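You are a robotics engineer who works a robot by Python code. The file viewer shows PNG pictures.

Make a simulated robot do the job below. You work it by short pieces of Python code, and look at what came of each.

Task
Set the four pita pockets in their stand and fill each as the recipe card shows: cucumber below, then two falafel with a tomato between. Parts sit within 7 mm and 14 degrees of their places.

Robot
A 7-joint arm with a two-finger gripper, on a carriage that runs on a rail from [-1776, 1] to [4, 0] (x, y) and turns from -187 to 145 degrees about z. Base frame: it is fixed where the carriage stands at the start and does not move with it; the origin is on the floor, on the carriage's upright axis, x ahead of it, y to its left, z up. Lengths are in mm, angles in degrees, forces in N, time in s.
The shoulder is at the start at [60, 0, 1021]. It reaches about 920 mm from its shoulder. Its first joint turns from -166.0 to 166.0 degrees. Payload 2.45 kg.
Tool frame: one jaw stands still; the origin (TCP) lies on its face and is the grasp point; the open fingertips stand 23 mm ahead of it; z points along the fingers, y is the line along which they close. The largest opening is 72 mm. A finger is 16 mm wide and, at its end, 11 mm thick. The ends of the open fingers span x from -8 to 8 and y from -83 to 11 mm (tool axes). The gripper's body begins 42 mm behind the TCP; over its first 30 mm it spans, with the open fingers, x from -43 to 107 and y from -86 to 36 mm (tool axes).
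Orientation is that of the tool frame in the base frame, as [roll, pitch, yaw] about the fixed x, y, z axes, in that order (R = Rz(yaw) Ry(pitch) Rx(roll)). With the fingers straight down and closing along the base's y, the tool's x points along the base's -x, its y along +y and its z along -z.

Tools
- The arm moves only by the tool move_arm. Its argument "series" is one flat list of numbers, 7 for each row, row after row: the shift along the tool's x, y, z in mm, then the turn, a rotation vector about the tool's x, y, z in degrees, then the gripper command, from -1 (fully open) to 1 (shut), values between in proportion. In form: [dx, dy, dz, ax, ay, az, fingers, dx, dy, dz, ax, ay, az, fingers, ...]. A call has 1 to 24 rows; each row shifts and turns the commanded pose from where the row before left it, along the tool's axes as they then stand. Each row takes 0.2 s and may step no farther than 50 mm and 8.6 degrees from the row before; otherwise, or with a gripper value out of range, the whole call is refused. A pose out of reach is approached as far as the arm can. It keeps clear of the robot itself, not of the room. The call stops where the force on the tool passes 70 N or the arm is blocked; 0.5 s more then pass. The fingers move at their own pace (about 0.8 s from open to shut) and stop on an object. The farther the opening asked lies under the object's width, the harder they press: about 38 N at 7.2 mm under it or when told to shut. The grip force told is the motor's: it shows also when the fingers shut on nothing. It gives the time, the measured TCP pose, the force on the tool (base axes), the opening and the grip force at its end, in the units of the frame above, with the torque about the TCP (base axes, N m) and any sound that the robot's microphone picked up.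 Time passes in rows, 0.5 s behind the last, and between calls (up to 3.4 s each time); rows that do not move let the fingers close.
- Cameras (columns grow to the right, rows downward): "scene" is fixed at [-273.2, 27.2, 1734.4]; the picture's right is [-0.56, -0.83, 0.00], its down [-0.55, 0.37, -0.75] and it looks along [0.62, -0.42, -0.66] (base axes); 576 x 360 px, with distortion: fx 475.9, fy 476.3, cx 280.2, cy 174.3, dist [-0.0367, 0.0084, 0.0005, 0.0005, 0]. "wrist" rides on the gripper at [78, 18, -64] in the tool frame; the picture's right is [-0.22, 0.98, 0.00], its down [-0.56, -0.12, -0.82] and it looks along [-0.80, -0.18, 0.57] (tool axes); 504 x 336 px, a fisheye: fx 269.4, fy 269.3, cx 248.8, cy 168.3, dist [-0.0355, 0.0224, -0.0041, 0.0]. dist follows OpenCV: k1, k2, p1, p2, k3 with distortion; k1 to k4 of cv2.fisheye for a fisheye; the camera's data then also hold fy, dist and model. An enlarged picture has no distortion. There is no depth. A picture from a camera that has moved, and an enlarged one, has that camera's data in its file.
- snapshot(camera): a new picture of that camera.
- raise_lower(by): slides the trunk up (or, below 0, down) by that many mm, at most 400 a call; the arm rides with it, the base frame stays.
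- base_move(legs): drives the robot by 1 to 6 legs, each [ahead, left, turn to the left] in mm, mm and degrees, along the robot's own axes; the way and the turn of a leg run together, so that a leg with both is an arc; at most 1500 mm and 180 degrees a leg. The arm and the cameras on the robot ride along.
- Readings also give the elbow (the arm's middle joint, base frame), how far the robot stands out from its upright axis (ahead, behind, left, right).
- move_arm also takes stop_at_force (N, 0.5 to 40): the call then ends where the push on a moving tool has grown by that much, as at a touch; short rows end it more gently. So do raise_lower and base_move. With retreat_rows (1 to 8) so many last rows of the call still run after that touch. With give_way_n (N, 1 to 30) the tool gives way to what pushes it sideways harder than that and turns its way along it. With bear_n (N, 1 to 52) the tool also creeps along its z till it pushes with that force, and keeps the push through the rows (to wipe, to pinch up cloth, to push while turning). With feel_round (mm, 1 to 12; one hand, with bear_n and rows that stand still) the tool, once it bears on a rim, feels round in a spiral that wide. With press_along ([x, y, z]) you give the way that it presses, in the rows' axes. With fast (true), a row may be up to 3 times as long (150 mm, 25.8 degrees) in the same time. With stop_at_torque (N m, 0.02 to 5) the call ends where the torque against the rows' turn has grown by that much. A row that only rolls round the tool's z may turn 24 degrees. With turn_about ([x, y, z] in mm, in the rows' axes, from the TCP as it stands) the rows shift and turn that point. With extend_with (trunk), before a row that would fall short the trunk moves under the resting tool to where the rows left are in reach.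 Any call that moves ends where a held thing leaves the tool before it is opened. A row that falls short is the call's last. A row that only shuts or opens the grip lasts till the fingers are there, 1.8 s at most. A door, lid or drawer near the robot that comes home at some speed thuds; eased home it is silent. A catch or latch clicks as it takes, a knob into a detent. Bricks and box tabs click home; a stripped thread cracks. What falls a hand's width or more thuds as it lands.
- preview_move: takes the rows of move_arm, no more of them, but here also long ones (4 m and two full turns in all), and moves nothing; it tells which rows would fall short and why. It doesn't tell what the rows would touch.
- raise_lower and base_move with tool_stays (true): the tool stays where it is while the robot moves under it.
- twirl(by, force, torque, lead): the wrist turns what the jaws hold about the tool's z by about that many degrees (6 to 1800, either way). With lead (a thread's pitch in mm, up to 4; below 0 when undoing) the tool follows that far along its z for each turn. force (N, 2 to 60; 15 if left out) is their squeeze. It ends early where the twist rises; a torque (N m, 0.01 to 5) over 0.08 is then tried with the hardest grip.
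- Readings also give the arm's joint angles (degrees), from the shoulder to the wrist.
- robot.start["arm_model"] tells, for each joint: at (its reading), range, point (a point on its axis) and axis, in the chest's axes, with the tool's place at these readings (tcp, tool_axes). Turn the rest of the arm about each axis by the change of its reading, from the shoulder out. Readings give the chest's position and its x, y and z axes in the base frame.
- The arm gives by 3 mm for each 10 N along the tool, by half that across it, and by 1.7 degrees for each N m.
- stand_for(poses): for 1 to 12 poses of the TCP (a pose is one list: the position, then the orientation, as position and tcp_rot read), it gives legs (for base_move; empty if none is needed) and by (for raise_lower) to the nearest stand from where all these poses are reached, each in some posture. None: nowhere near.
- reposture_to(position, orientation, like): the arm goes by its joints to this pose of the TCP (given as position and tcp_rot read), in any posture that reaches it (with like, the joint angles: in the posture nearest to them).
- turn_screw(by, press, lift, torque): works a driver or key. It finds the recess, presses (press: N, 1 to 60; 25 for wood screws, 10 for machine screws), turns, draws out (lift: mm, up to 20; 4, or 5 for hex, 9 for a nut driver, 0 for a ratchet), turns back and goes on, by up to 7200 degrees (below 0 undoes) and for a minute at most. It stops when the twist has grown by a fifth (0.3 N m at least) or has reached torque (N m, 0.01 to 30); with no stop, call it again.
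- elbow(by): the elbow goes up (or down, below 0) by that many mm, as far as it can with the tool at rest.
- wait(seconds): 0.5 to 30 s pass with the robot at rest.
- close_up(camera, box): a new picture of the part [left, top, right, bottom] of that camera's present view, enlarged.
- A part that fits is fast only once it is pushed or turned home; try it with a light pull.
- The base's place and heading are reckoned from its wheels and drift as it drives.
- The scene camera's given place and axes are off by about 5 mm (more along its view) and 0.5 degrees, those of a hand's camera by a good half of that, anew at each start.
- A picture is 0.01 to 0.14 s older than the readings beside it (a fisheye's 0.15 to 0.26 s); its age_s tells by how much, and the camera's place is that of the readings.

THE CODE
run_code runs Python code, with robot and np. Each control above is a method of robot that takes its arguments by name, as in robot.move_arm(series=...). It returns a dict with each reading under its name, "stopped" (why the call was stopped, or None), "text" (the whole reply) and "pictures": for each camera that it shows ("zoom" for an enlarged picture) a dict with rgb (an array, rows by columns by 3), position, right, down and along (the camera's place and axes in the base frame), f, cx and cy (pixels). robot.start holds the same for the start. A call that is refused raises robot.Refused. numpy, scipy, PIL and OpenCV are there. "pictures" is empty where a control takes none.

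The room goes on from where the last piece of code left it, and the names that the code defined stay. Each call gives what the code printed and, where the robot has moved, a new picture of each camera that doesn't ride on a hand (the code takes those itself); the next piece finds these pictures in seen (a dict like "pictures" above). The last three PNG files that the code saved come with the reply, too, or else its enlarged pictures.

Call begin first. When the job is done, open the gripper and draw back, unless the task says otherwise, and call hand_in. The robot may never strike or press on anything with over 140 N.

Request:
begin()

```text
The code runs in /workdir/runs/start0.
time: 0.0
position: [-175.8, -337.3, 1160.6]
tcp_rot: [-180.0, 0.0, 180.0]
wrist_force: [0.4, 1.2, -0.3]
moment: [0.0, 0.01, -0.02]
width: 72.1
grasp_force: 0.1
joint angles: [7.0, -28.4, -92.6, 102.2, -57.0, 93.3, -121.3]
elbow: [-138.2, -13.8, 1375.3]
trunk travel left (down, up): [-504.0, 86.0]
robot x, y, heading: [0.0, -0.2, 0.0]
stands out: [218.0, 1986.0, 218.0, 423.0]
chest position: [0.4, 0.3, 1021.3]
chest axes: [[1.0, 0.0, 0.0], [0.0, 1.0, 0.0], [0.0, 0.0, 1.0]]
at 0 s; pictures: scene
```

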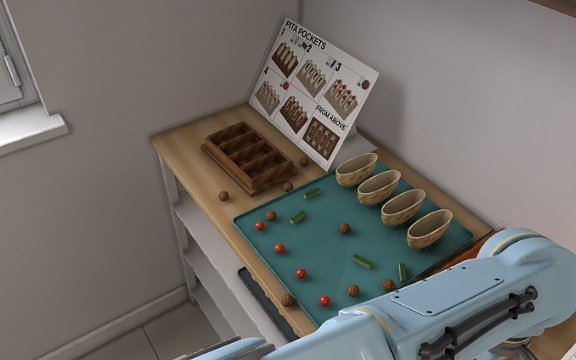

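```python
from PIL import Image
print(robot.start.keys())
print(robot.start['arm_model'])
r=robot.close_up(camera='scene',box=[240,10,390,175])
Image.fromarray(r['pictures']['zoom']['rgb']).save('a.png')
print(r['text'])
r=robot.close_up(camera='scene',box=[190,110,320,210])
Image.fromarray(r['pictures']['zoom']['rgb']).save('b.png')
r=robot.close_up(camera='scene',box=[220,130,490,340])
Image.fromarray(r['pictures']['zoom']['rgb']).save('c.png')
```

```text
dict_keys(['stopped', 'text', 'time', 'position', 'tcp_rot', 'wrist_force', 'moment', 'width', 'grasp_force', 'joint angles', 'elbow', 'trunk travel left (down, up)', 'robot x, y, heading', 'stands out', 'chest position', 'chest axes', 'pictures', 'arm_model'])
{'at': [6.96, -28.38, -92.57, 102.17, -56.97, 93.32, -121.28], 'range': [[-164.0, 164.0], [-84.0, 118.0], [-147.0, 147.0], [2.0, 147.0], [-164.0, 164.0], [-164.0, 164.0], [-172.0, 172.0]], 'point': [[60.0, 0.0, -168.4], [60.0, 0.0, 0.0], [2.5, 7.0, 107.1], [-137.7, -14.4, 356.3], [-162.5, -121.5, 367.6], [-175.1, -336.8, 322.2], [-175.2, -336.8, 252.2]], 'axis': [[0.0, 0.0, -1.0], [0.1212, 0.9926, 0.0], [-0.4719, 0.0576, 0.8798], [0.867, -0.151, 0.4749], [-0.0572, -0.9768, -0.2063], [0.74, -0.4497, -0.5001], [-0.0001, -0.0004, -1.0]], 'slides': [False, False, False, False, False, False, False], 'tcp': [-175.2, -336.9, 140.6], 'tool_axes': [[-1.0, -0.0001, 0.0001], [-0.0001, 1.0, -0.0004], [-0.0001, -0.0004, -1.0]]}
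2.16 times; it has an f, cx and cy of its own
at 0 s; pictures: a.png, b.png, c.png
```

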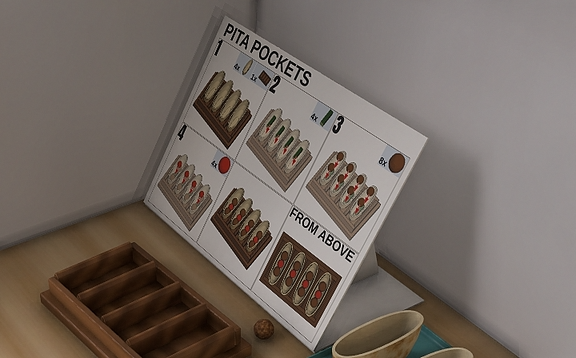

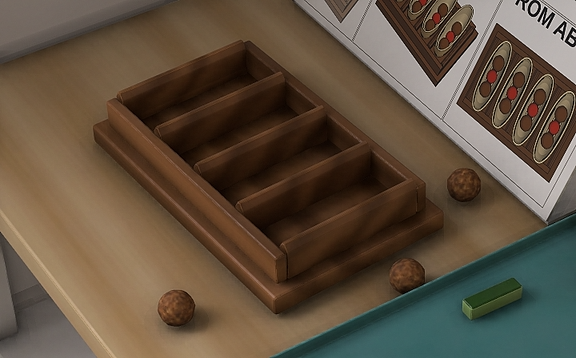

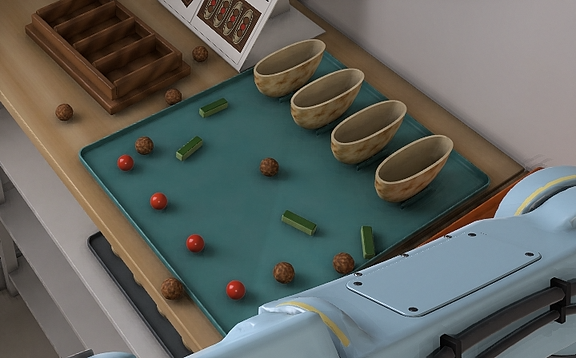

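```python
r=robot.close_up(camera='scene',box=[265,25,375,115])
Image.fromarray(r['pictures']['zoom']['rgb']).resize((1152,720),Image.LANCZOS).save('a.png')
r=robot.close_up(camera='scene',box=[250,75,360,170])
Image.fromarray(r['pictures']['zoom']['rgb']).resize((1152,720),Image.LANCZOS).save('b.png')
r=robot.snapshot(camera='wrist')
print({k:v for k,v in r['pictures']['wrist'].items() if k!='rgb'})
Image.fromarray(r['pictures']['wrist']['rgb']).save('c.png')
print({k:v for k,v in robot.start['pictures']['scene'].items() if k!='rgb'})
```

```text
{'position': array([-254. , -320.4, 1226.5]), 'right': array([ 2.173e-01,  9.761e-01, -8.000e-04]), 'down': array([ 0.56  , -0.124 ,  0.8192]), 'along': array([ 0.7995, -0.1785, -0.5736]), 'f': 269.4, 'cx': 248.8, 'cy': 168.3, 'fy': 269.3, 'dist': array([-0.0355,  0.0224, -0.0041,  0.    ]), 'model': 'fisheye', 'age_s': 0.254}
{'position': array([-273.2,   27.2, 1734.4]), 'right': array([-0.5636, -0.826 ,  0.    ]), 'down': array([-0.5474,  0.3735, -0.7489]), 'along': array([ 0.6186, -0.4221, -0.6627]), 'f': 475.9, 'cx': 280.2, 'cy': 174.3, 'fy': 476.3, 'dist': array([-0.0367,  0.0084,  0.0005,  0.0005,  0.    ]), 'model': 'radial', 'age_s': 0.089}
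at 0 s; pictures: a.png, b.png, c.png
```

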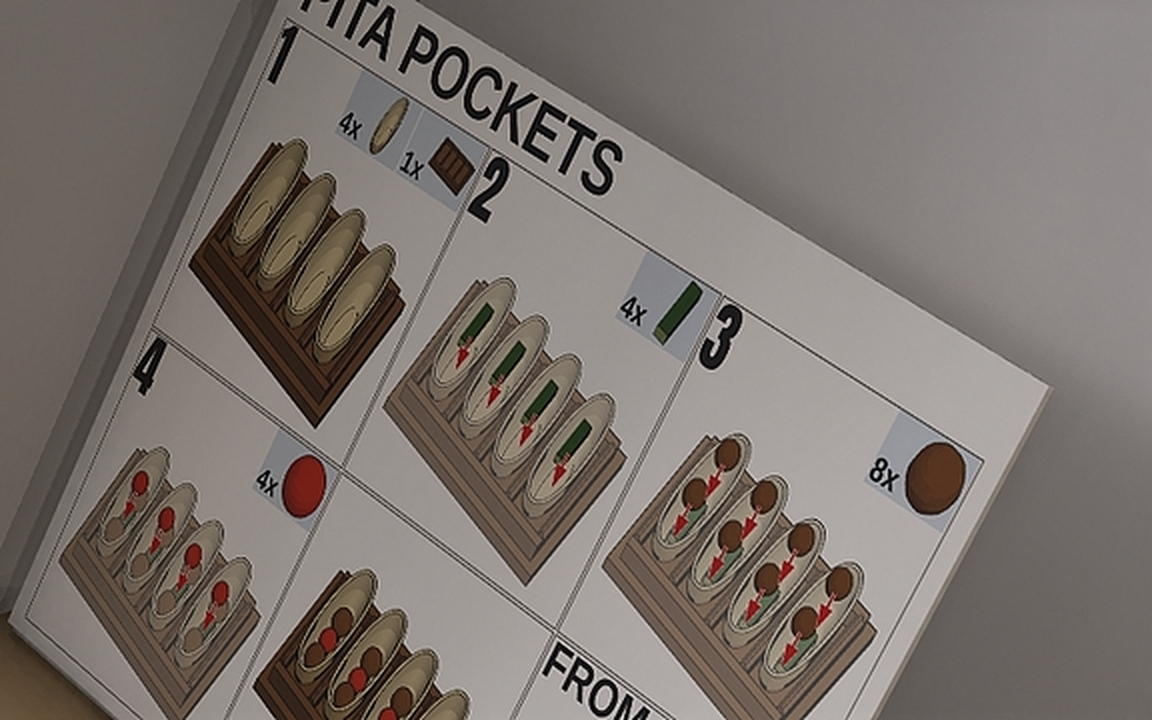

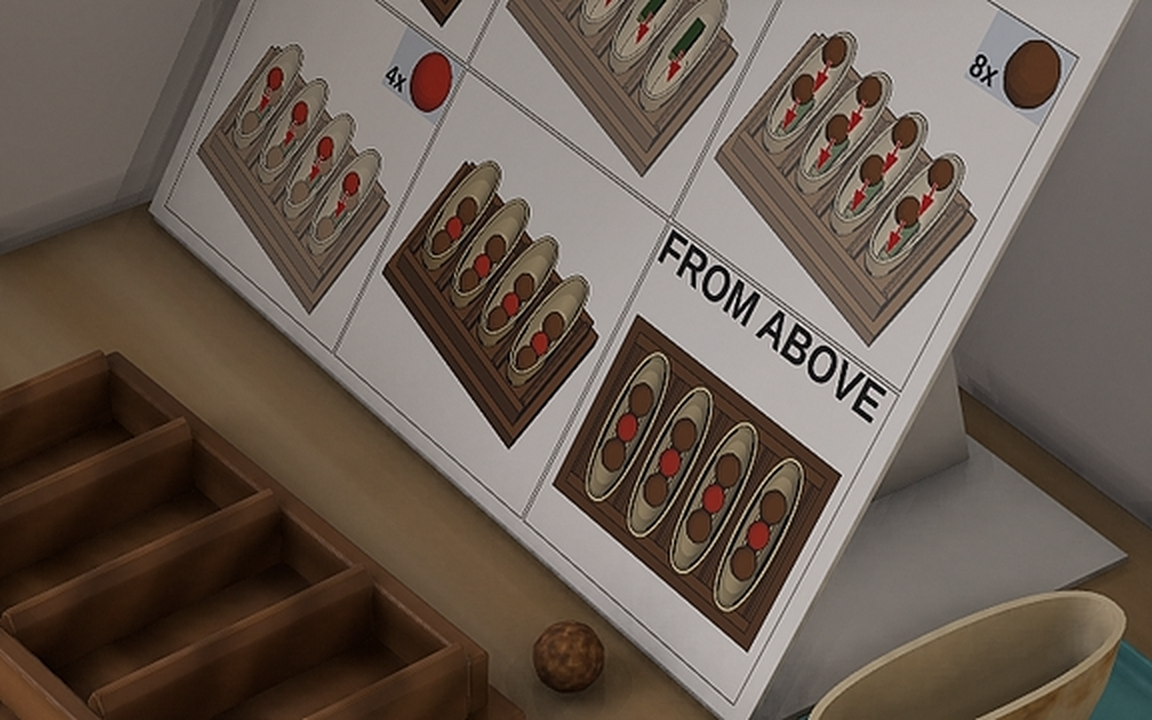

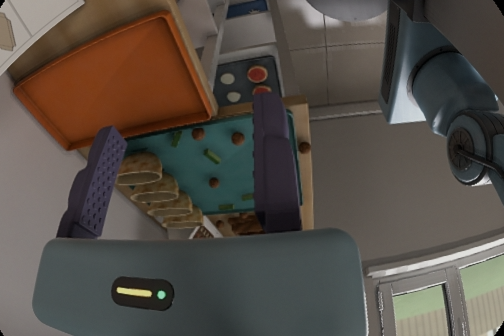

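```python
import cv2
from scipy.spatial.transform import Rotation as Rot
def ray(p,u,v):
    K=np.array([[p['f'],0,p['cx']],[0,p.get('fy',p['f']),p['cy']],[0,0,1.]])
    pt=np.array([[[u,v]]],float)
    m=p.get('model')
    if m=='fisheye': x,y=cv2.fisheye.undistortPoints(pt,K,np.array(p['dist'],float))[0,0]
    elif m=='radial': x,y=cv2.undistortPoints(pt,K,np.array(p['dist'],float))[0,0]
    else: x,y=(u-p['cx'])/p['f'],(v-p['cy'])/p.get('fy',p['f'])
    d=x*np.array(p['right'])+y*np.array(p['down'])+np.array(p['along'])
    return np.array(p['position'],float),d/np.linalg.norm(d)
def proj(p,P):
    P=np.atleast_2d(np.array(P,float))-np.array(p['position'])
    c=np.stack([P@p['right'],P@p['down'],P@p['along']],1)
    K=np.array([[p['f'],0,p['cx']],[0,p.get('fy',p['f']),p['cy']],[0,0,1.]])
    m=p.get('model')
    if m=='fisheye': return cv2.fisheye.projectPoints(c[None],np.zeros(3),np.zeros(3),K,np.array(p['dist'],float))[0][0]
    d=np.array(p['dist'],float) if m=='radial' else np.zeros(5)
    return cv2.projectPoints(c,np.zeros(3),np.zeros(3),K,d)[0][:,0]
def onz(p,u,v,z):
    o,d=ray(p,u,v); return o+d*(z-o[2])/d[2]
def tri(rays):
    A=np.zeros((3,3));b=np.zeros(3)
    for o,d in rays:
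        M=np.eye(3)-np.outer(d,d);A+=M;b+=M@o
    X=np.linalg.solve(A,b)
    return X,[round(float(np.linalg.norm(np.cross(X-o,d))),1) for o,d in rays]
np.set_printoptions(precision=1,suppress=True)
S0=robot.start['pictures']['scene']; W0=r['pictures']['wrist']
for a,b in [((345,228),(214,182)),((288,300),(304,147)),((353,290),(238,139)),((389,285),(198,133)),((362,261),(212,156))]:
    print(tri([ray(S0,*a),ray(W0,*b)]))
z=robot.close_up(camera='wrist',box=[40,70,330,260])
Image.fromarray(z['pictures']['zoom']['rgb']).resize((1008,672),Image.LANCZOS).save('a.png')
print({k:v for k,v in z['pictures']['zoom'].items() if k!='rgb'}, z['pictures']['zoom']['rgb'].shape)
```

```text
(array([ 274.1, -530.4,  878.9]), [5.3, 5.3])
(array([ 185.9, -304.1,  878.2]), [4.1, 4.1])
(array([ 126.1, -429.4,  884. ]), [3.7, 3.7])
(array([  93. , -501.2,  882.7]), [4.4, 4.4])
(array([ 179.3, -502.5,  873.4]), [4.2, 4.2])
{'position': array([-254. , -320.4, 1226.5]), 'right': array([ 0.2,  1. , -0. ]), 'down': array([ 0.6, -0.1,  0.8]), 'along': array([ 0.8, -0.2, -0.6]), 'f': 359.6, 'cx': 385.6, 'cy': 258.7, 'age_s': 0.254} (504, 504, 3)
at 0 s; pictures: a.png
```

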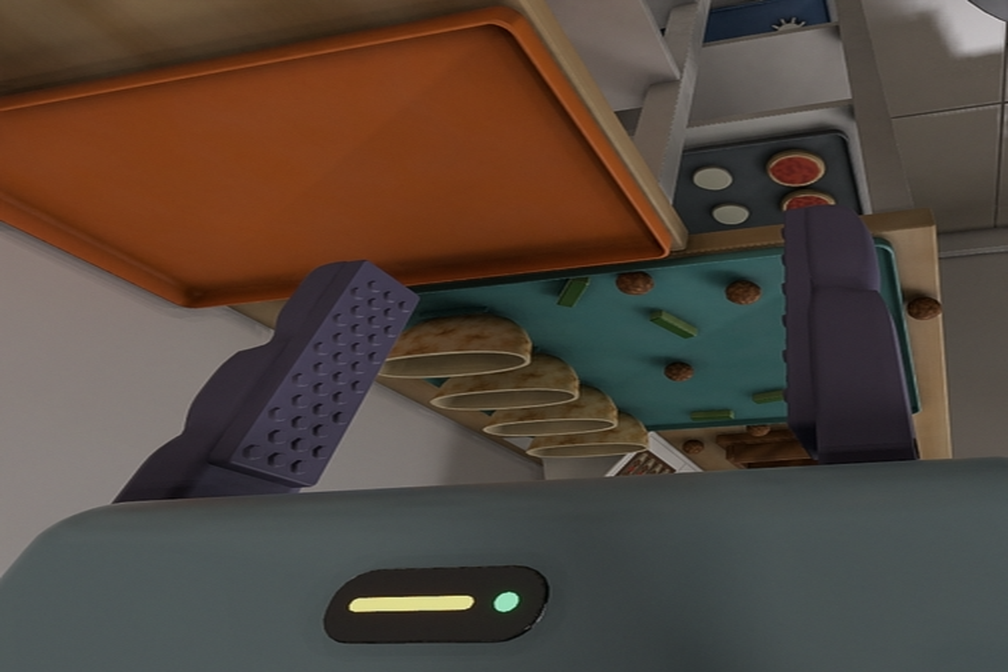

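```python
for n,uv,z in [('f1',(224,196),878),('f2',(288,186),878),('f3',(303,161),878),('f4',(271,215),880),('f5',(345,228),880),('f6',(288,300),878),('f7',(353,290),880),('f8',(389,285),880),
 ('t1',(260,226),878),('t2',(279,248),878),('t3',(301,273),878),('t4',(325,301),878),
 ('c1',(312,194),875),('c2',(297,217),875),('c3',(362,261),875),('c4',(402,272),875),
 ('p1',(357,163),925),('p2',(379,181),925),('p3',(403,201),925),('p4',(430,222),925),
 ('standA',(201,146),875),('standB',(252,196),870),('standC',(298,171),875),('standD',(244,123),900),
 ('cardBL',(249,102),866),('cardBR',(327,171),866),('tab1',(150,137),865),('tab2',(493,228),865),('tab3',(247,103),865)]:
    print(n,onz(S0,*uv,z))
# card top corners assuming same x as bottom corners
for uv,x in [((380,73),onz(S0,327,171,866)[0]),((287,17),onz(S0,249,102,866)[0])]:
    o,d=ray(S0,*uv); print(o+d*(x-o[0])/d[0])
print(robot.stand_for(poses=[[600,-450,950,180,0,180],[100,-500,900,180,0,180],[500,-400,900,180,0,0],[500,-400,900,180,0,90],[500,-400,900,180,0,-90]]))
```

```text
f1 [ 538.2 -350.7  878. ]
f2 [ 476.1 -509.   878. ]
f3 [ 536.6 -602.8  878. ]
f4 [ 411.9 -412.8  880. ]
f5 [ 275.7 -536.   880. ]
f6 [ 189. -308.  878.]
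f7 [ 130.1 -435.7  880. ]
f8 [  95.9 -508.   880. ]
t1 [ 398.  -371.6  878. ]
t2 [ 315.5 -371.1  878. ]
t3 [ 229.7 -371.4  878. ]
t4 [ 143.4 -370.5  878. ]
c1 [ 418.5 -545.   875. ]
c2 [ 374.  -464.7  875. ]
c3 [ 180.3 -506.4  875. ]
c4 [ 106.9 -559.2  875. ]
p1 [ 405.3 -681.1  925. ]
p2 [ 320.4 -680.4  925. ]
p3 [ 234.6 -678.8  925. ]
p4 [ 149.8 -680.8  925. ]
standA [ 762.7 -399.2  875. ]
standB [ 504.7 -414.6  870. ]
standC [ 512.7 -568.3  875. ]
standD [ 759.9 -545.6  900. ]
cardBL [ 895.7 -644.6  866. ]
cardBR [ 475.6 -641.   866. ]
tab1 [ 902.2 -296.3  865. ]
tab2 [  78.9 -846.8  865. ]
tab3 [ 895.6 -636.8  865. ]
[ 475.6 -792.8 1124. ]
[ 895.7 -795.9 1123.1]
{'stopped': None, 'text': 'legs: None\nby: None', 'legs': None, 'by': None, 'pictures': {}}
at 0 s; pictures: scene
```

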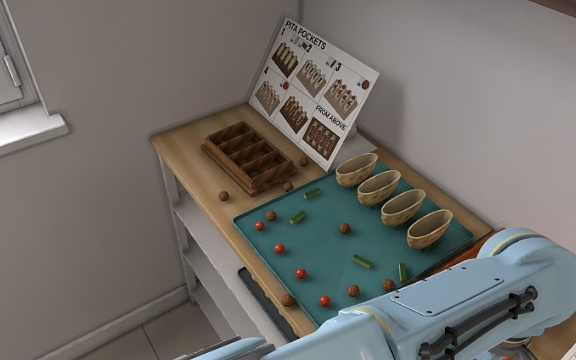

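```python
AM=robot.start['arm_model']
Q0=np.array(AM['at']);PT=np.array(AM['point']);AX=np.array(AM['axis']);AX/=np.linalg.norm(AX,axis=1)[:,None]
RNG=np.array(AM['range']);T0=np.array(AM['tcp']);R0=np.array(AM['tool_axes']).T
def fk(q,chest=(0,0,1021.3),head=0,full=False):
    R=np.eye(3);t=np.zeros(3);pts=[]
    for i in range(7):
        pts.append(R@PT[i]+t)
        Ri=Rot.from_rotvec(AX[i]*np.radians(q[i]-Q0[i])).as_matrix()
        t=R@(PT[i]-Ri@PT[i])+t;R=R@Ri
    H=Rot.from_euler('z',head,degrees=True).as_matrix()
    p=H@(R@T0+t)+chest
    if full: return p,H@R@R0,np.array(pts)@H.T+chest
    return p,H@R@R0
print(fk(np.zeros(7),full=True))
for P in [[550,-480,930],[600,-480,930],[660,-480,930],[720,-480,930],[405,-680,930]]:
    for yaw in [180,90,0,-90]:
        print(P,yaw,robot.stand_for(poses=[P+[180,0,yaw]])['text'].replace('\n',' '))
```

```text
(array([  59.8,   -0.1, 1932.9]), array([[ 1., -0., -0.],
       [ 0.,  1.,  0.],
       [ 0., -0.,  1.]]), array([[  60. ,    0. ,  852.9],
       [  60. ,    0. , 1021.3],
       [  59.9,   -0. , 1143.1],
       [  98.2,    0. , 1427.2],
       [  60. ,    0. , 1530.9],
       [  59.9,   -0. , 1751.3],
       [  59.9,   -0.1, 1821.3]]))
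[550, -480, 930] 180 legs: [] by: 0.0
[550, -480, 930] 90 legs: [] by: 0.0
[550, -480, 930] 0 legs: [] by: 0.0
[550, -480, 930] -90 legs: [] by: 0.0
[600, -480, 930] 180 legs: None by: None
[600, -480, 930] 90 legs: None by: None
[600, -480, 930] 0 legs: None by: None
[600, -480, 930] -90 legs: None by: None
[660, -480, 930] 180 legs: None by: None
[660, -480, 930] 90 legs: None by: None
[660, -480, 930] 0 legs: None by: None
[660, -480, 930] -90 legs: None by: None
[720, -480, 930] 180 legs: None by: None
[720, -480, 930] 90 legs: None by: None
[720, -480, 930] 0 legs: None by: None
[720, -480, 930] -90 legs: None by: None
[405, -680, 930] 180 legs: None by: None
[405, -680, 930] 90 legs: None by: None
[405, -680, 930] 0 legs: None by: None
[405, -680, 930] -90 legs: None by: None
at 0 s; pictures: scene
```

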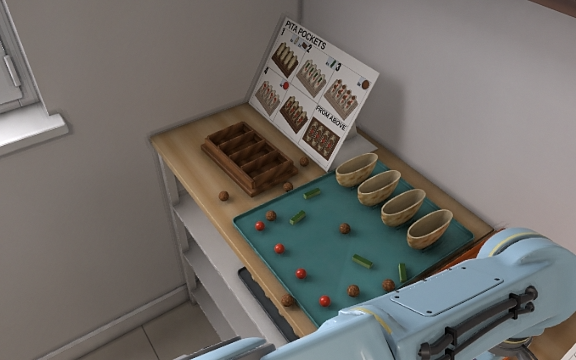

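```python
st={'r':robot.start,'g':-1.0}
def Rm(rpy): return Rot.from_euler('xyz',rpy,degrees=True).as_matrix()
def rpy(R): return Rot.from_matrix(R).as_euler('xyz',degrees=True)
def pose():
    r=st['r']; return np.array(r['position'],float),Rm(r['tcp_rot'])
def rep(r):
    print('t',r['time'],'pos',r['position'],'rot',r['tcp_rot'],'F',r['wrist_force'],'M',r['moment'],'w',r['width'],'gf',r['grasp_force'],'q',r['joint angles'],'elb',r['elbow'],'stop',r['stopped'])
def mkrows(wps,g=None,step=40,astep=7,start=None):
    p,R=pose() if start is None else start
    g=st['g'] if g is None else g
    rows=[]
    for P,Q in wps:
        P=np.array(P,float); Q=R if Q is None else Q
        rv=Rot.from_matrix(R.T@Q).as_rotvec()
        n=max(1,int(np.ceil(np.linalg.norm(P-p)/step)),int(np.ceil(np.degrees(np.linalg.norm(rv))/astep)))
        d=(P-p)/n; dR=Rot.from_rotvec(rv/n).as_matrix()
        for i in range(n):
            rows.append(list(R.T@d)+list(np.degrees(rv/n))+[g]); R=R@dR
        p=P
    return rows
def run(rows,quiet=False,**kw):
    for i in range(0,len(rows),24):
        ch=rows[i:i+24]
        r=robot.move_arm(series=[float(x) for row in ch for x in row],**kw)
        st['r']=r; st['g']=ch[-1][6]
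        if r['stopped']: break
    if not quiet or r['stopped']: rep(r)
    return r
def go(P,Q=None,g=None,step=40,astep=7,**kw): return run(mkrows([(P,Q)],g,step,astep),**kw)
def prev(wps):
    rows=mkrows(wps,step=400,astep=60)
    return robot.preview_move(series=[float(x) for row in rows for x in row])['text']
def Rz(a): return Rot.from_euler('z',a,degrees=True).as_matrix()
def Rx(a): return Rot.from_euler('x',a,degrees=True).as_matrix()
def Ry(a): return Rot.from_euler('y',a,degrees=True).as_matrix()
DOWN=Rm([180,0,180])
def snap(name=None,scale=2):
    p=robot.snapshot(camera='wrist')['pictures']['wrist']
    if name: Image.fromarray(p['rgb']).resize((504*scale,336*scale),Image.LANCZOS).save(name)
    return p
def zoom(cam,box,name=None,scale=2):
    p=robot.close_up(camera=cam,box=[int(b) for b in box])['pictures']['zoom']
    h,w=p['rgb'].shape[:2]
    if name: Image.fromarray(p['rgb']).resize((w*scale,h*scale),Image.LANCZOS).save(name)
    return p
Q=Ry(20)@DOWN
print(Q[:,2])
print(prev([([0,-480,1170],DOWN),([200,-480,1150],Q)]))
```

```text
[-0.3  0.  -0.9]
every row is in reach
at 0 s; pictures: scene
```

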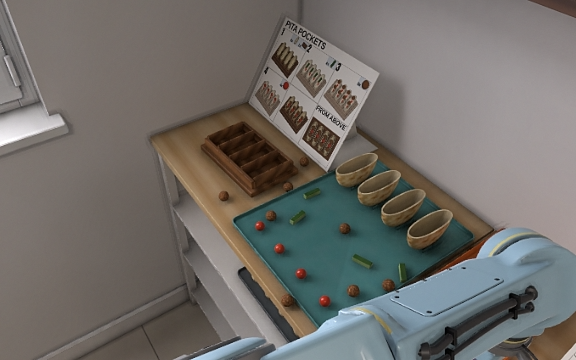

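```python
r=run(mkrows([([0,-480,1170],DOWN),([160,-480,1150],Q)]))
print(r['pictures'].keys())
W1=snap('a.png')
```

```text
t 2.7 pos [159.8, -479.9, 1150.9] rot [180.0, -20.0, 179.9] F [-0.4, -0.8, 0.3] M [0.0, -0.03, 0.02] w 72.1 gf 0.1 q [-70.6, -32.6, -119.0, 85.7, -80.3, 113.3, -82.6] elb [13.1, -234.4, 1351.0] stop None
dict_keys([])
at 3 s; pictures: scene, a.png
```

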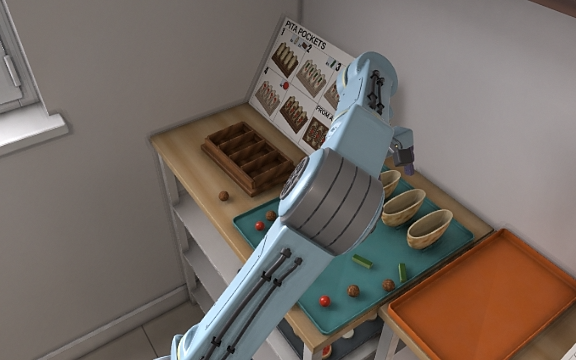

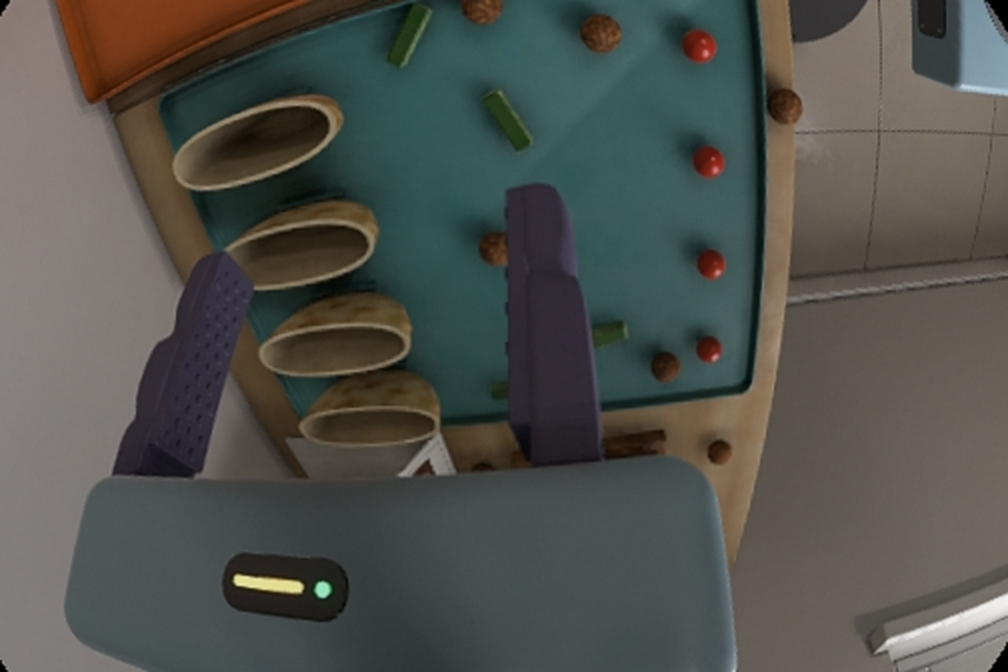

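```python
Z1=zoom('wrist',[75,35,235,195],'a.png')
print(Z1['rgb'].shape)
views=[W1]
Q2=Ry(10)@DOWN
print(prev([([400,-430,1120],Q2)]))
r=go([400,-430,1120],Q2)
W2=snap('b.png'); views.append(W2)
```

```text
(504, 504, 3)
every row is in reach
t 4.6 pos [402.0, -429.1, 1120.3] rot [179.9, -10.3, 180.0] F [-0.3, -0.4, 0.0] M [-0.03, -0.01, -0.02] w 72.1 gf 0.0 q [-99.1, -44.1, -116.9, 73.3, -80.7, 115.4, -60.1] elb [140.1, -284.8, 1299.1] stop None
at 5 s; pictures: scene, a.png, b.png
```

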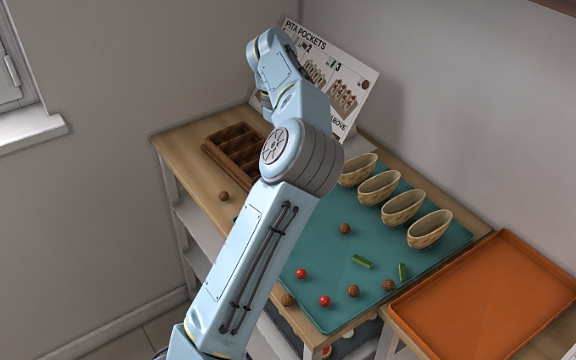

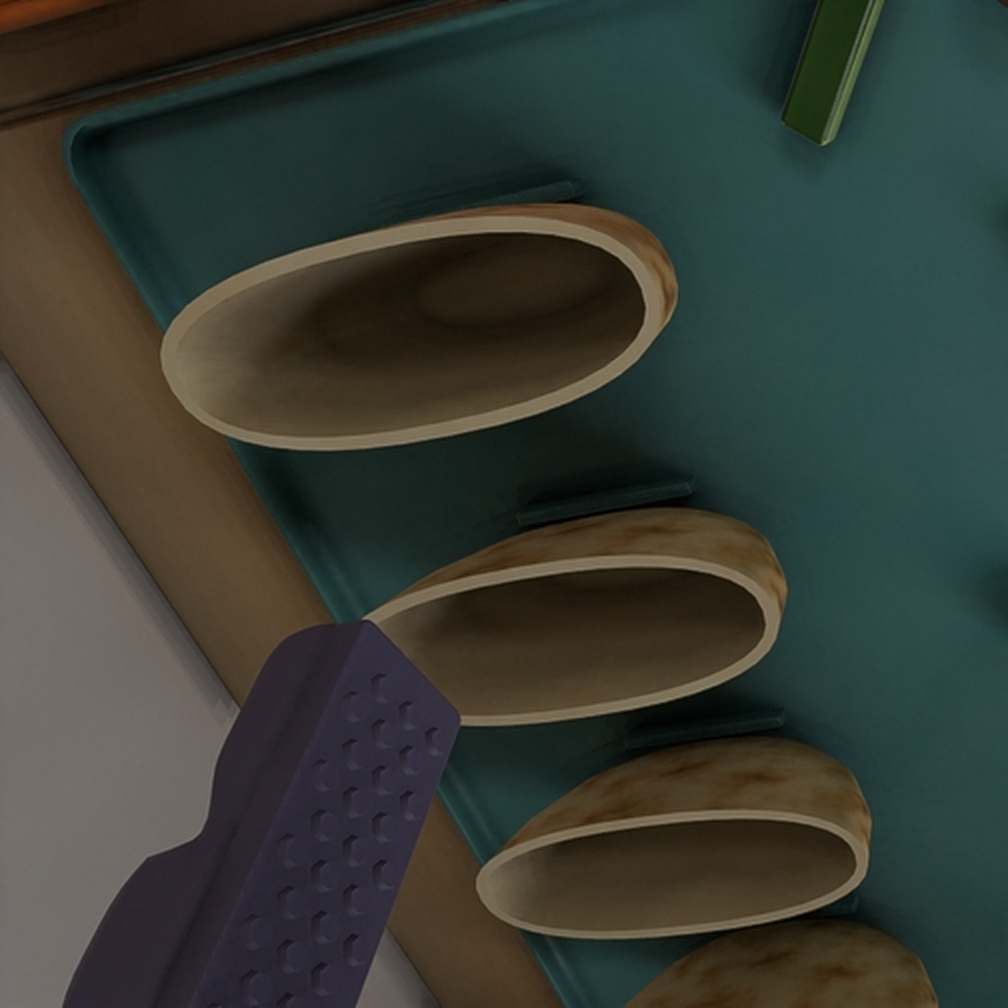

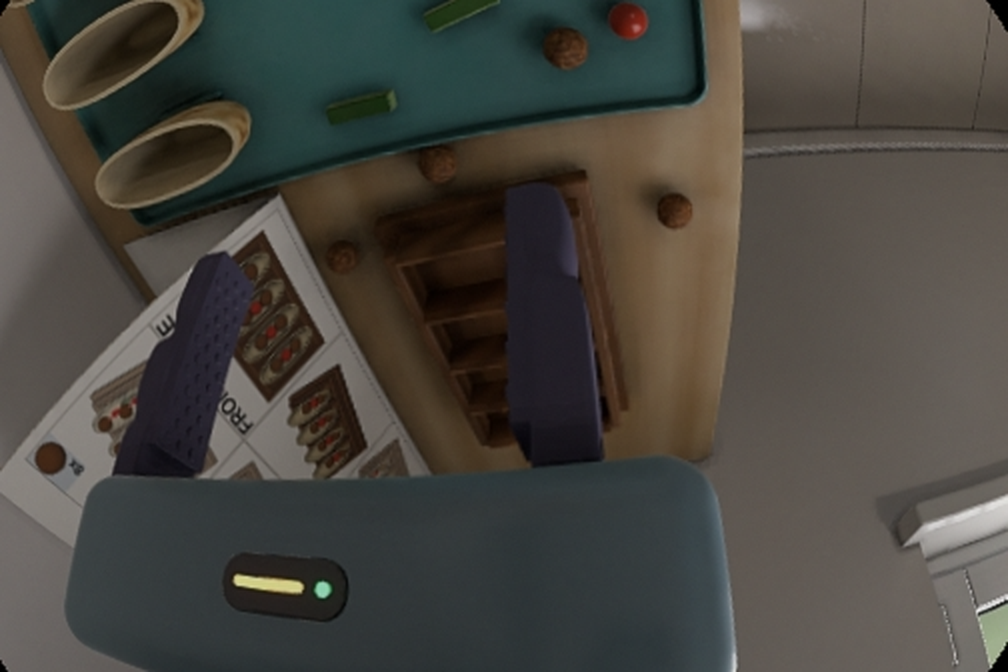

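```python
Z2a=zoom('wrist',[10,0,170,160])
Z2b=zoom('wrist',[200,0,360,160])
Q3=Ry(0)@DOWN
print(prev([([500,-400,1080],Q3)]))
r=go([500,-400,1080],Q3)
W3=snap('b.png'); views.append(W3)
```

```text
every row is in reach
t 5.7 pos [500.0, -398.5, 1079.2] rot [-179.9, 0.1, 179.9] F [1.1, -0.7, 0.1] M [0.03, 0.02, 0.02] w 72.1 gf 0.1 q [-106.7, -51.3, -112.9, 70.9, -78.2, 102.7, -44.5] elb [186.4, -299.8, 1263.9] stop None
at 6 s; pictures: scene, b.png
```

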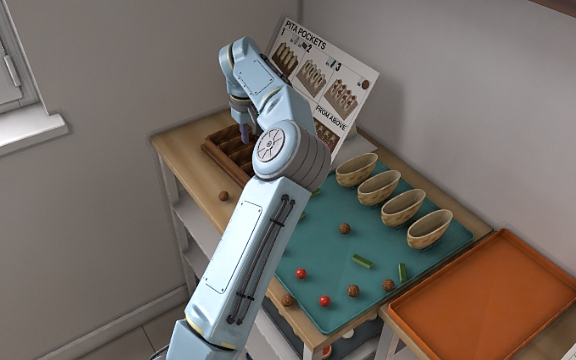

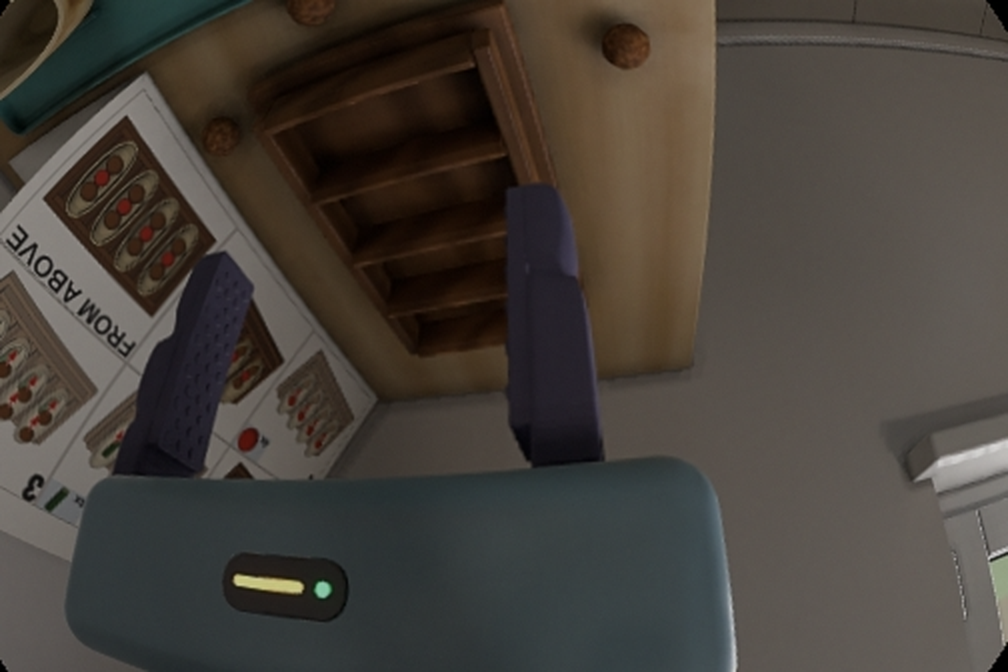

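```python
def bright(p,name,gam=0.6,scale=2,crop=None):
    a=(255*(p['rgb']/255.)**gam).astype(np.uint8)
    h,w=a.shape[:2]
    Image.fromarray(a).resize((w*scale,h*scale),Image.LANCZOS).save(name)
Z3a=zoom('wrist',[110,0,295,185]); bright(Z3a,'a.png')
Z3b=zoom('wrist',[15,50,125,160]); bright(Z3b,'b.png',0.7)
```

```text
at 6 s; pictures: a.png, b.png
```

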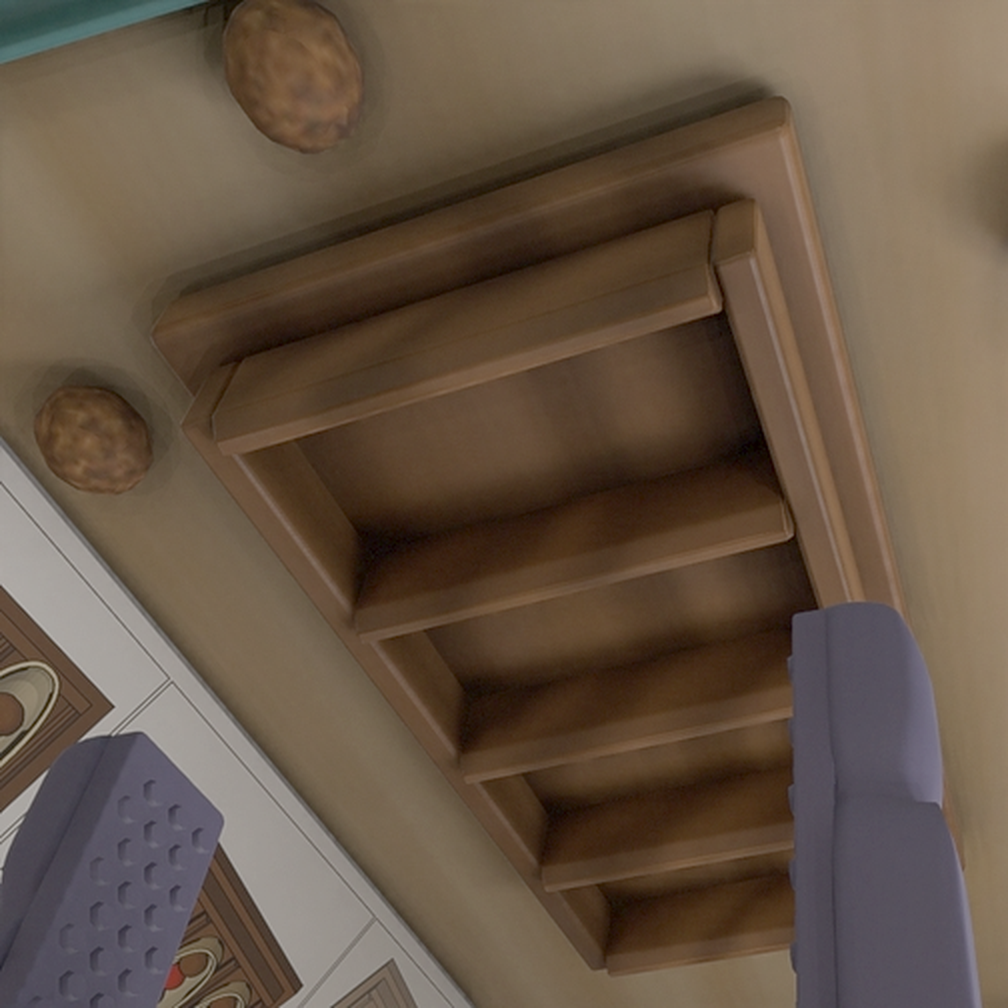

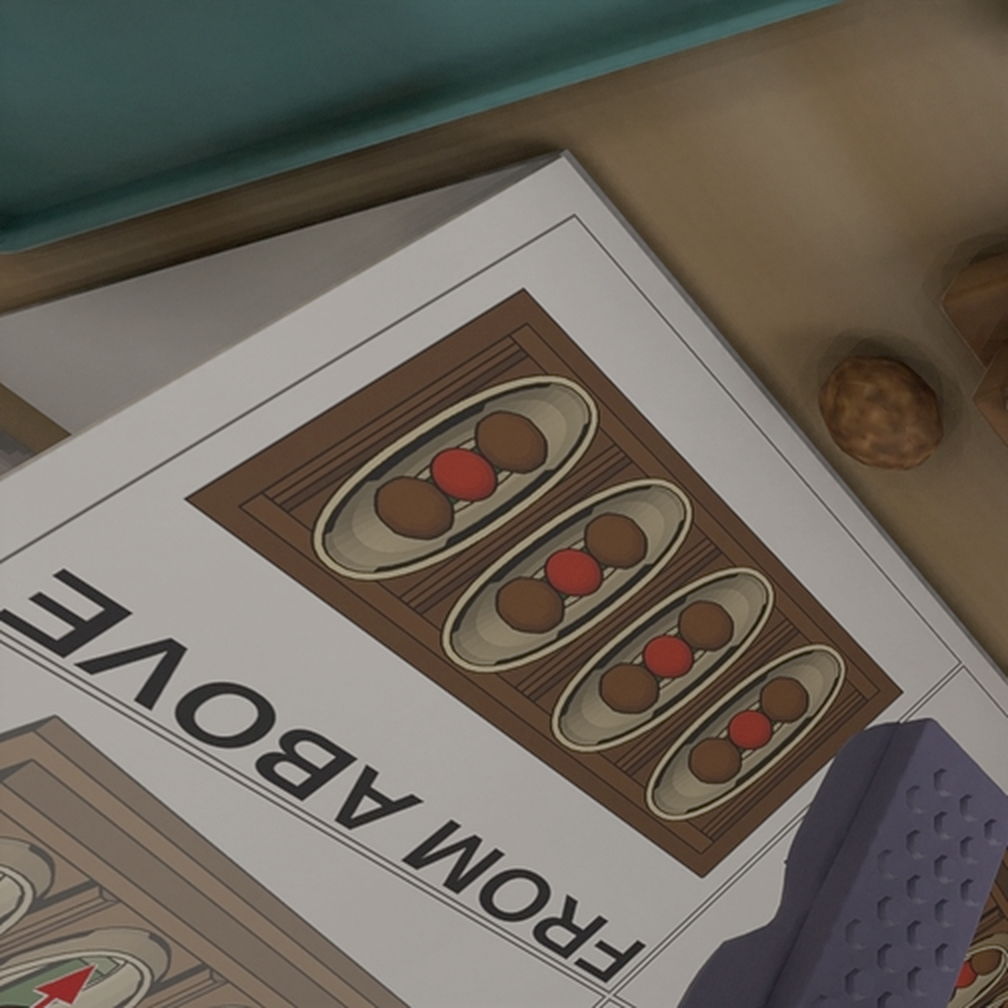

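```python
Z3c=zoom('wrist',[250,0,380,130])
Q4=Rz(-60)@Ry(5)@DOWN
print(Q4[:,0],Q4[:,2])
print(prev([([560,-360,1060],Q4)]))
r=go([560,-360,1060],Q4)
W4=snap('b.png'); views.append(W4)
```

```text
[-0.5  0.9  0.1] [-0.   0.1 -1. ]
every row is in reach
t 7.9 pos [558.7, -361.3, 1061.0] rot [179.9, -5.0, 120.2] F [0.4, 0.7, -0.3] M [0.0, -0.02, 0.02] w 72.1 gf 0.1 q [-118.7, -54.5, -120.0, 61.3, -75.7, 107.8, 13.7] elb [253.0, -283.7, 1240.8] stop None
at 8 s; pictures: scene, b.png
```

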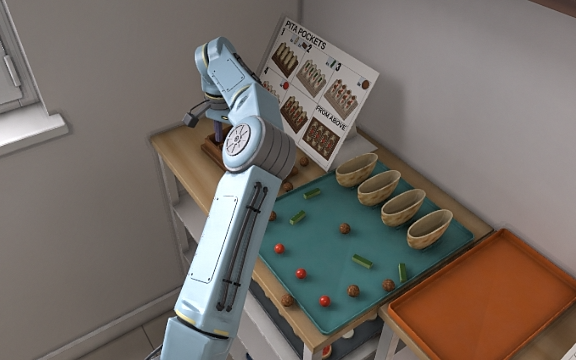

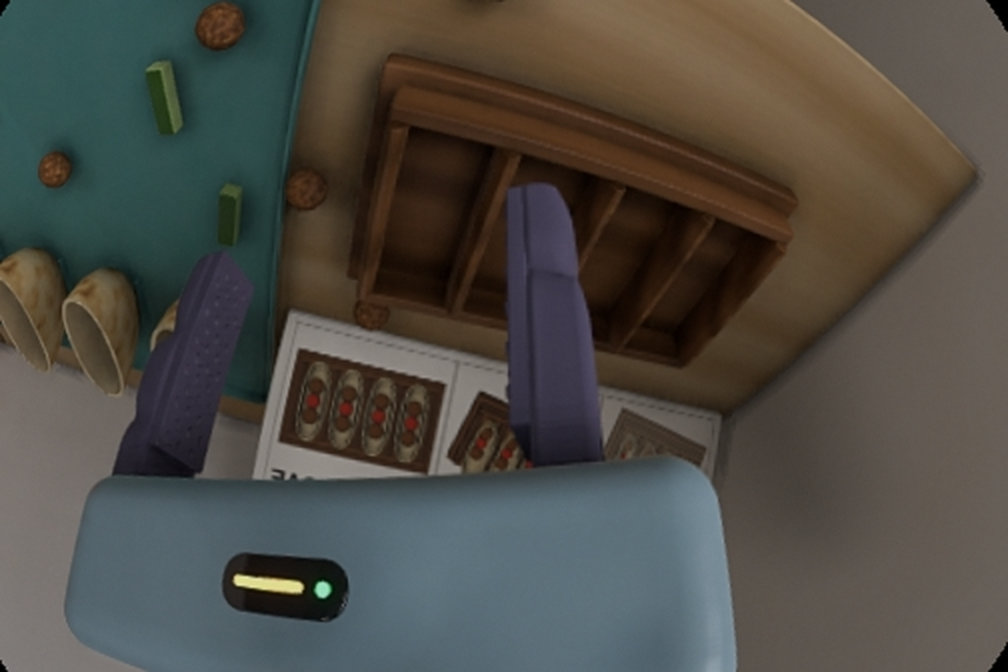

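```python
Z4a=zoom('wrist',[135,10,295,170]); bright(Z4a,'a.png')
Z4b=zoom('wrist',[270,50,410,190]); bright(Z4b,'b.png')
Z4c=zoom('wrist',[0,0,170,170])
```

```text
at 8 s; pictures: a.png, b.png
```

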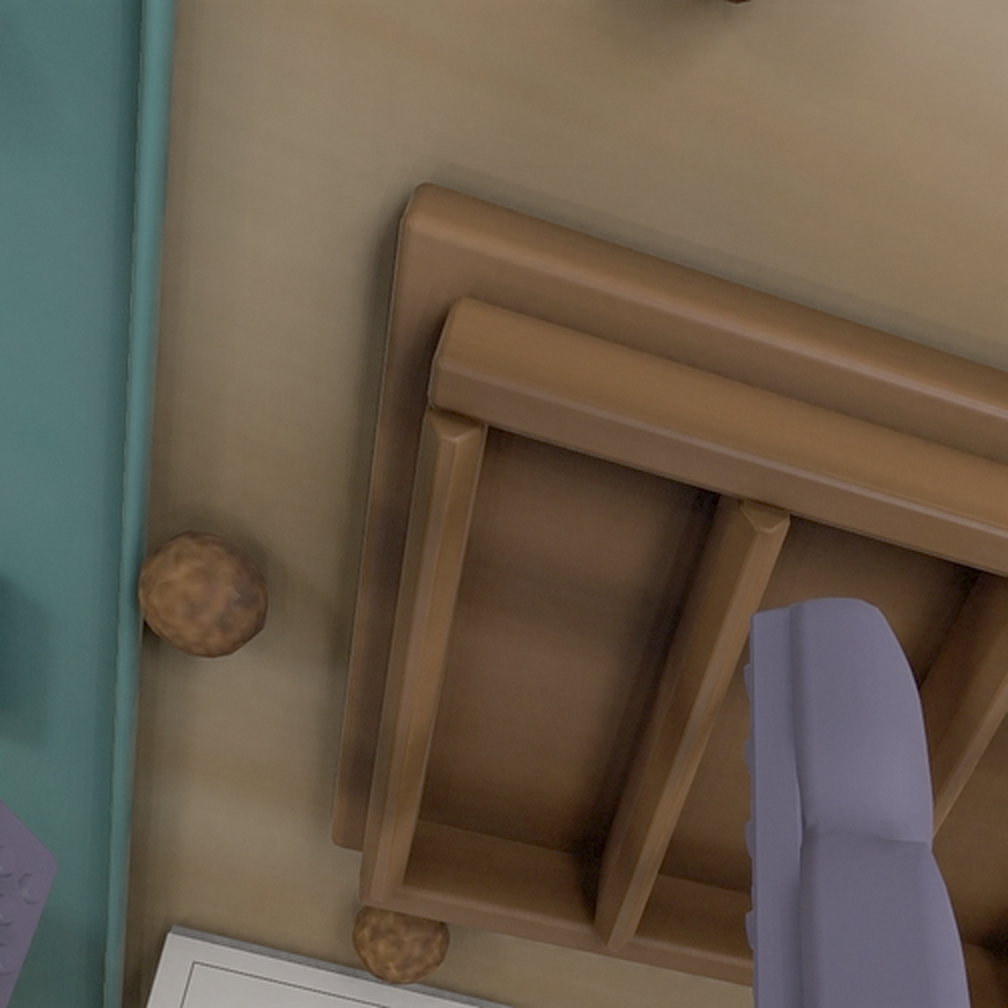

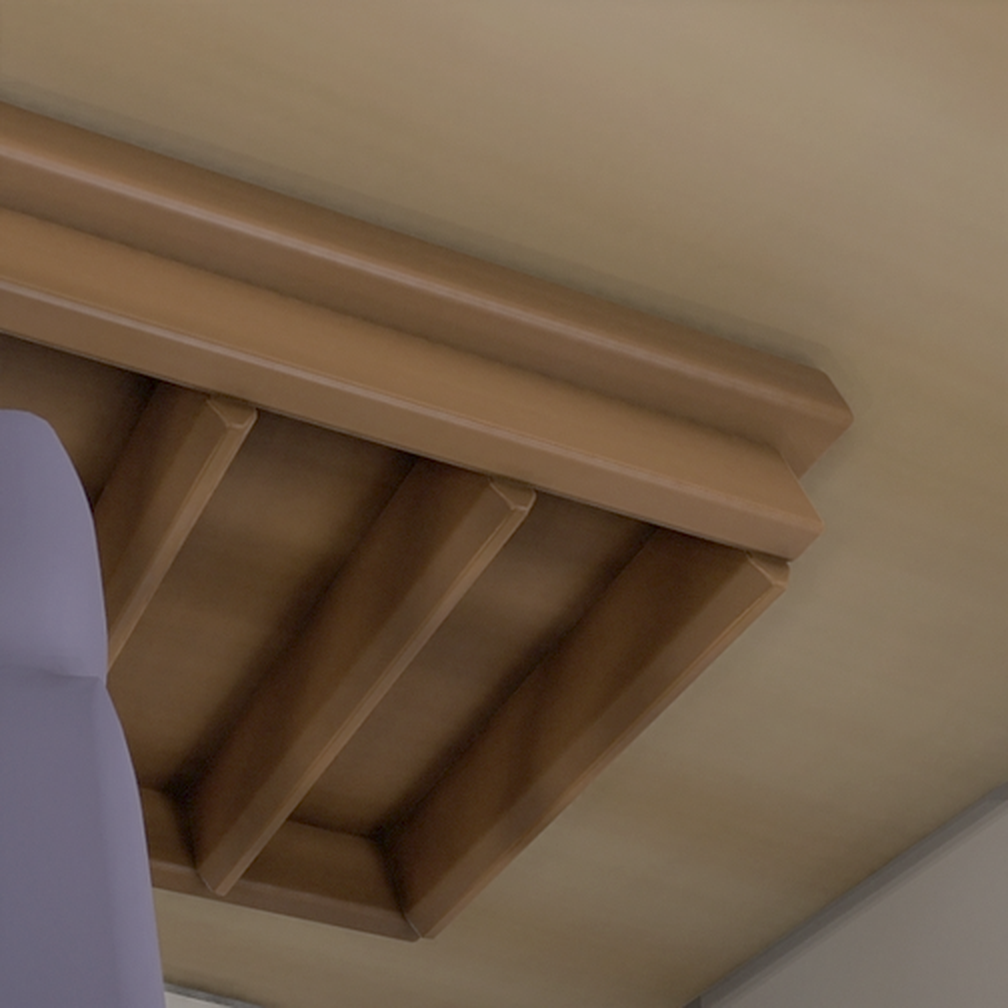

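```python
def r2(p,U,V,s=2): return ray(p,(U+.5)/s-.5,(V+.5)/s-.5)
def z2(p,U,V,z,s=2): return onz(p,(U+.5)/s-.5,(V+.5)/s-.5,z)
for n,obs in [('d0-',[(Z3a,226,450),(Z4a,378,903)]),('d0+',[(Z3a,715,310),(Z4a,452,441)]),('d1-',[(Z3a,364,640),(Z4a,615,948)]),('d1+',[(Z3a,788,540),(Z4a,768,533)]),
  ('d3-',[(Z3a,547,890),(Z4b,220,893)]),('d4-',[(Z3a,610,974),(Z4b,425,937)]),('f2',[(Z3a,293,72),(Z4a,203,595)]),('f3',[(Z3a,93,440),(Z4a,401,938)]),
  ('basecorner top',[(Z3a,790,130),(Z4a,408,222)]),('basecorner bot',[(Z3a,783,97),(Z4a,422,183)]),('wall bot',[(Z3a,752,200),(Z4a,462,297)]),('wall top',[(Z3a,755,258),(Z4a,438,365)]),('floor',[(Z3a,358,535),(Z4a,598,858)])]:
    print(n,*tri([r2(*o) for o in obs]))
```

```text
d0- [ 527.9 -523.1  925.8] [2.8, 2.8]
d0+ [ 527.  -416.6  916.3] [3.1, 3.1]
d1- [ 581.3 -521.6  924.8] [2.6, 2.6]
d1+ [ 581.7 -414.3  917.8] [1.9, 1.9]
d3- [ 683.9 -514.9  929.3] [1.5, 1.5]
d4- [ 732.  -510.8  932. ] [1.0, 1.0]
f2 [ 480.3 -488.2  883.4] [4.7, 4.7]
f3 [ 533.9 -572.5  893.3] [3.9, 3.9]
basecorner top [ 511.8 -398.1  883.9] [2.8, 2.8]
basecorner bot [ 511.6 -399.   865.8] [3.3, 3.3]
wall bot [ 522.6 -408.4  882.9] [3.1, 3.1]
wall top [ 522.3 -407.6  910. ] [2.8, 2.8]
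floor [ 576.  -529.   888.9] [1.8, 1.8]
at 8 s; pictures: none, as the robot has not moved
```

```python
from scipy.optimize import least_squares
from scipy import ndimage as ndi
B={'f1':[538,-345,878],'f2':[478,-495,878],'f3':[535,-590,878],'f4':[412,-410,880],'f5':[275,-532,880],'f6':[187,-305,878],'f7':[128,-432,880],'f8':[94,-503,880],
   't1':[398,-369,878],'t2':[315,-369,878],'t3':[229,-369,878],'t4':[143,-369,878]}
B={k:np.array(v,float) for k,v in B.items()}
def virt(p,d,half,N=160):
    d=d/np.linalg.norm(d); a=np.array(p['right'])-d*(d@p['right']); a/=np.linalg.norm(a); b=np.cross(d,a)
    g=np.linspace(-half,half,N); X,Y=np.meshgrid(g,g)
    D=d+X[...,None]*a+Y[...,None]*b
    uv=proj(p,D.reshape(-1,3)*100+p['position']).reshape(N,N,2).astype(np.float32)
    im=cv2.remap(p['rgb'],uv[...,0],uv[...,1],cv2.INTER_CUBIC,borderMode=cv2.BORDER_REPLICATE)
    return im,(d,a,b,half,N)
def findball(p,X,rad):
    o=np.array(p['position']); dist=np.linalg.norm(X-o); half=2.6*rad/dist
    im,(d,a,b,half,N)=virt(p,X-o,half)
    f=np.log(im.astype(float)+8)
    F=np.stack([2.5*(f[...,0]-f[...,1]),1.5*(f[...,1]-f[...,2]),0.6*f.mean(2)],2)
    F=ndi.gaussian_filter(F,(1,1,0))
    gx=np.gradient(F,axis=1);gy=np.gradient(F,axis=0)
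    R0_=(N-1)/2/2.6
    th=np.linspace(0,2*np.pi,72,endpoint=False);c,s=np.cos(th),np.sin(th)
    best=(-1,)
    cc=np.arange(N/2-40,N/2+41,2.);CX,CY=np.meshgrid(cc,cc)
    for R in R0_*np.arange(0.86,1.15,0.04):
        xs=np.clip(np.round(CX[...,None]+R*c).astype(int),0,N-1);ys=np.clip(np.round(CY[...,None]+R*s).astype(int),0,N-1)
        G=gx[ys,xs]*c[:,None]+gy[ys,xs]*s[:,None]
        sc=np.sqrt(np.clip(-G[...,0],0,None)+0.3*np.linalg.norm(G,axis=-1)).mean(-1)
        i=np.unravel_index(sc.argmax(),sc.shape)
        if sc[i]>best[0]: best=(sc[i],CX[i],CY[i],R)
    _,cx,cy,R=best
    for it in range(2):
        rr=R+np.arange(-4,4.01,0.25)
        xs=cx+rr[None]*c[:,None];ys=cy+rr[None]*s[:,None]
        G=np.stack([ndi.map_coordinates(gx[...,k],[ys,xs],order=1,mode='nearest')*c[:,None]+ndi.map_coordinates(gy[...,k],[ys,xs],order=1,mode='nearest')*s[:,None] for k in range(3)],-1)
        S=np.clip(-G[...,0],0,None)+0.3*np.linalg.norm(G,axis=-1)
        j=S.argmax(1);px=xs[np.arange(72),j];py=ys[np.arange(72),j]
        res=least_squares(lambda v:np.hypot(px-v[0],py-v[1])-v[2],[cx,cy,R],loss='cauchy',f_scale=0.7)
        cx,cy,R=res.x
    k=2*half/(N-1)
    D=d+(cx*k-half)*a+(cy*k-half)*b
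    vis=im.copy();vis=(255*(vis/255.)**0.7).astype(np.uint8)
    cv2.circle(vis,(int(cx*16),int(cy*16)),int(R*16),(255,255,0),1,cv2.LINE_AA,4)
    return D/np.linalg.norm(D),R*k,float(np.mean(np.abs(res.fun)<1.2)),vis
# occlusion mask of the hand in the wrist picture (open fingers)
HM=np.zeros((336,504),np.uint8)
for poly in [[(250,90),(282,90),(292,135),(304,228),(350,226),(372,336),(30,336),(30,280),(44,236),(56,236),(75,175),(98,126),(114,124),(129,140),(103,238),(254,234)]]:
    cv2.fillPoly(HM,[np.array(poly,np.int32)],1)
OBS=[]
def sheet(ims,name,cols=6):
    if not ims: return
    h,w=ims[0].shape[:2];rows=(len(ims)+cols-1)//cols
    S=np.zeros((rows*h,cols*w,3),np.uint8)
    for i,m in enumerate(ims): S[i//cols*h:(i//cols+1)*h,i%cols*w:(i%cols+1)*w]=m
    Image.fromarray(S).save(name)
def observe(tag,keys=None):
    W=snap(); ims=[]
    for k,X in B.items():
        if keys and k not in keys: continue
        rad=12.5 if k[0]=='f' else 11.5
        dv=X-W['position']; dist=np.linalg.norm(dv)
        if dv@W['along']<0.45*dist: continue
        u,v=proj(W,X)[0]; rp=rad/dist*269*1.25
        if not(rp<u<504-rp and rp<v<336-rp): continue
        if HM[max(0,int(v-rp)):int(v+rp)+1,max(0,int(u-rp)):int(u+rp)+1].any(): continue
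        h=max(24,rp*2.3)
        z=zoom('wrist',[max(0,u-h),max(0,v-h),min(504,u+h),min(336,v+h)])
        D,ar,q,vis=findball(z,X,rad)
        cv2.putText(vis,'%s %s %.2f'%(tag,k,q),(2,12),0,0.4,(255,255,255))
        ims.append(vis)
        OBS.append(dict(tag=tag,k=k,cam={kk:np.array(z[kk]) for kk in('position','right','down','along')},D=D,ar=ar,q=q,tool=pose()))
    return W,ims
W,ims=observe('v4'); sheet(ims,'a.png')
# finger tip check
p,R=pose()
for pt in [(8,0,23),(-8,0,23),(8,-72,23),(-8,-72,23)]:
    print(pt,proj(Z4a,p+R@pt)*2+.5, proj(W,p+R@pt)*2+.5)
```

```text
(8, 0, 23) [[695.5 625.1]] [[486.  193.5]]
(-8, 0, 23) [[737.9 763.6]] [[502.4 245.3]]
(8, -72, 23) [[-80.9 765.1]] [[214.7 255.2]]
(-8, -72, 23) [[ 30.6 877.1]] [[246.2 293.1]]
at 8 s; pictures: a.png
```

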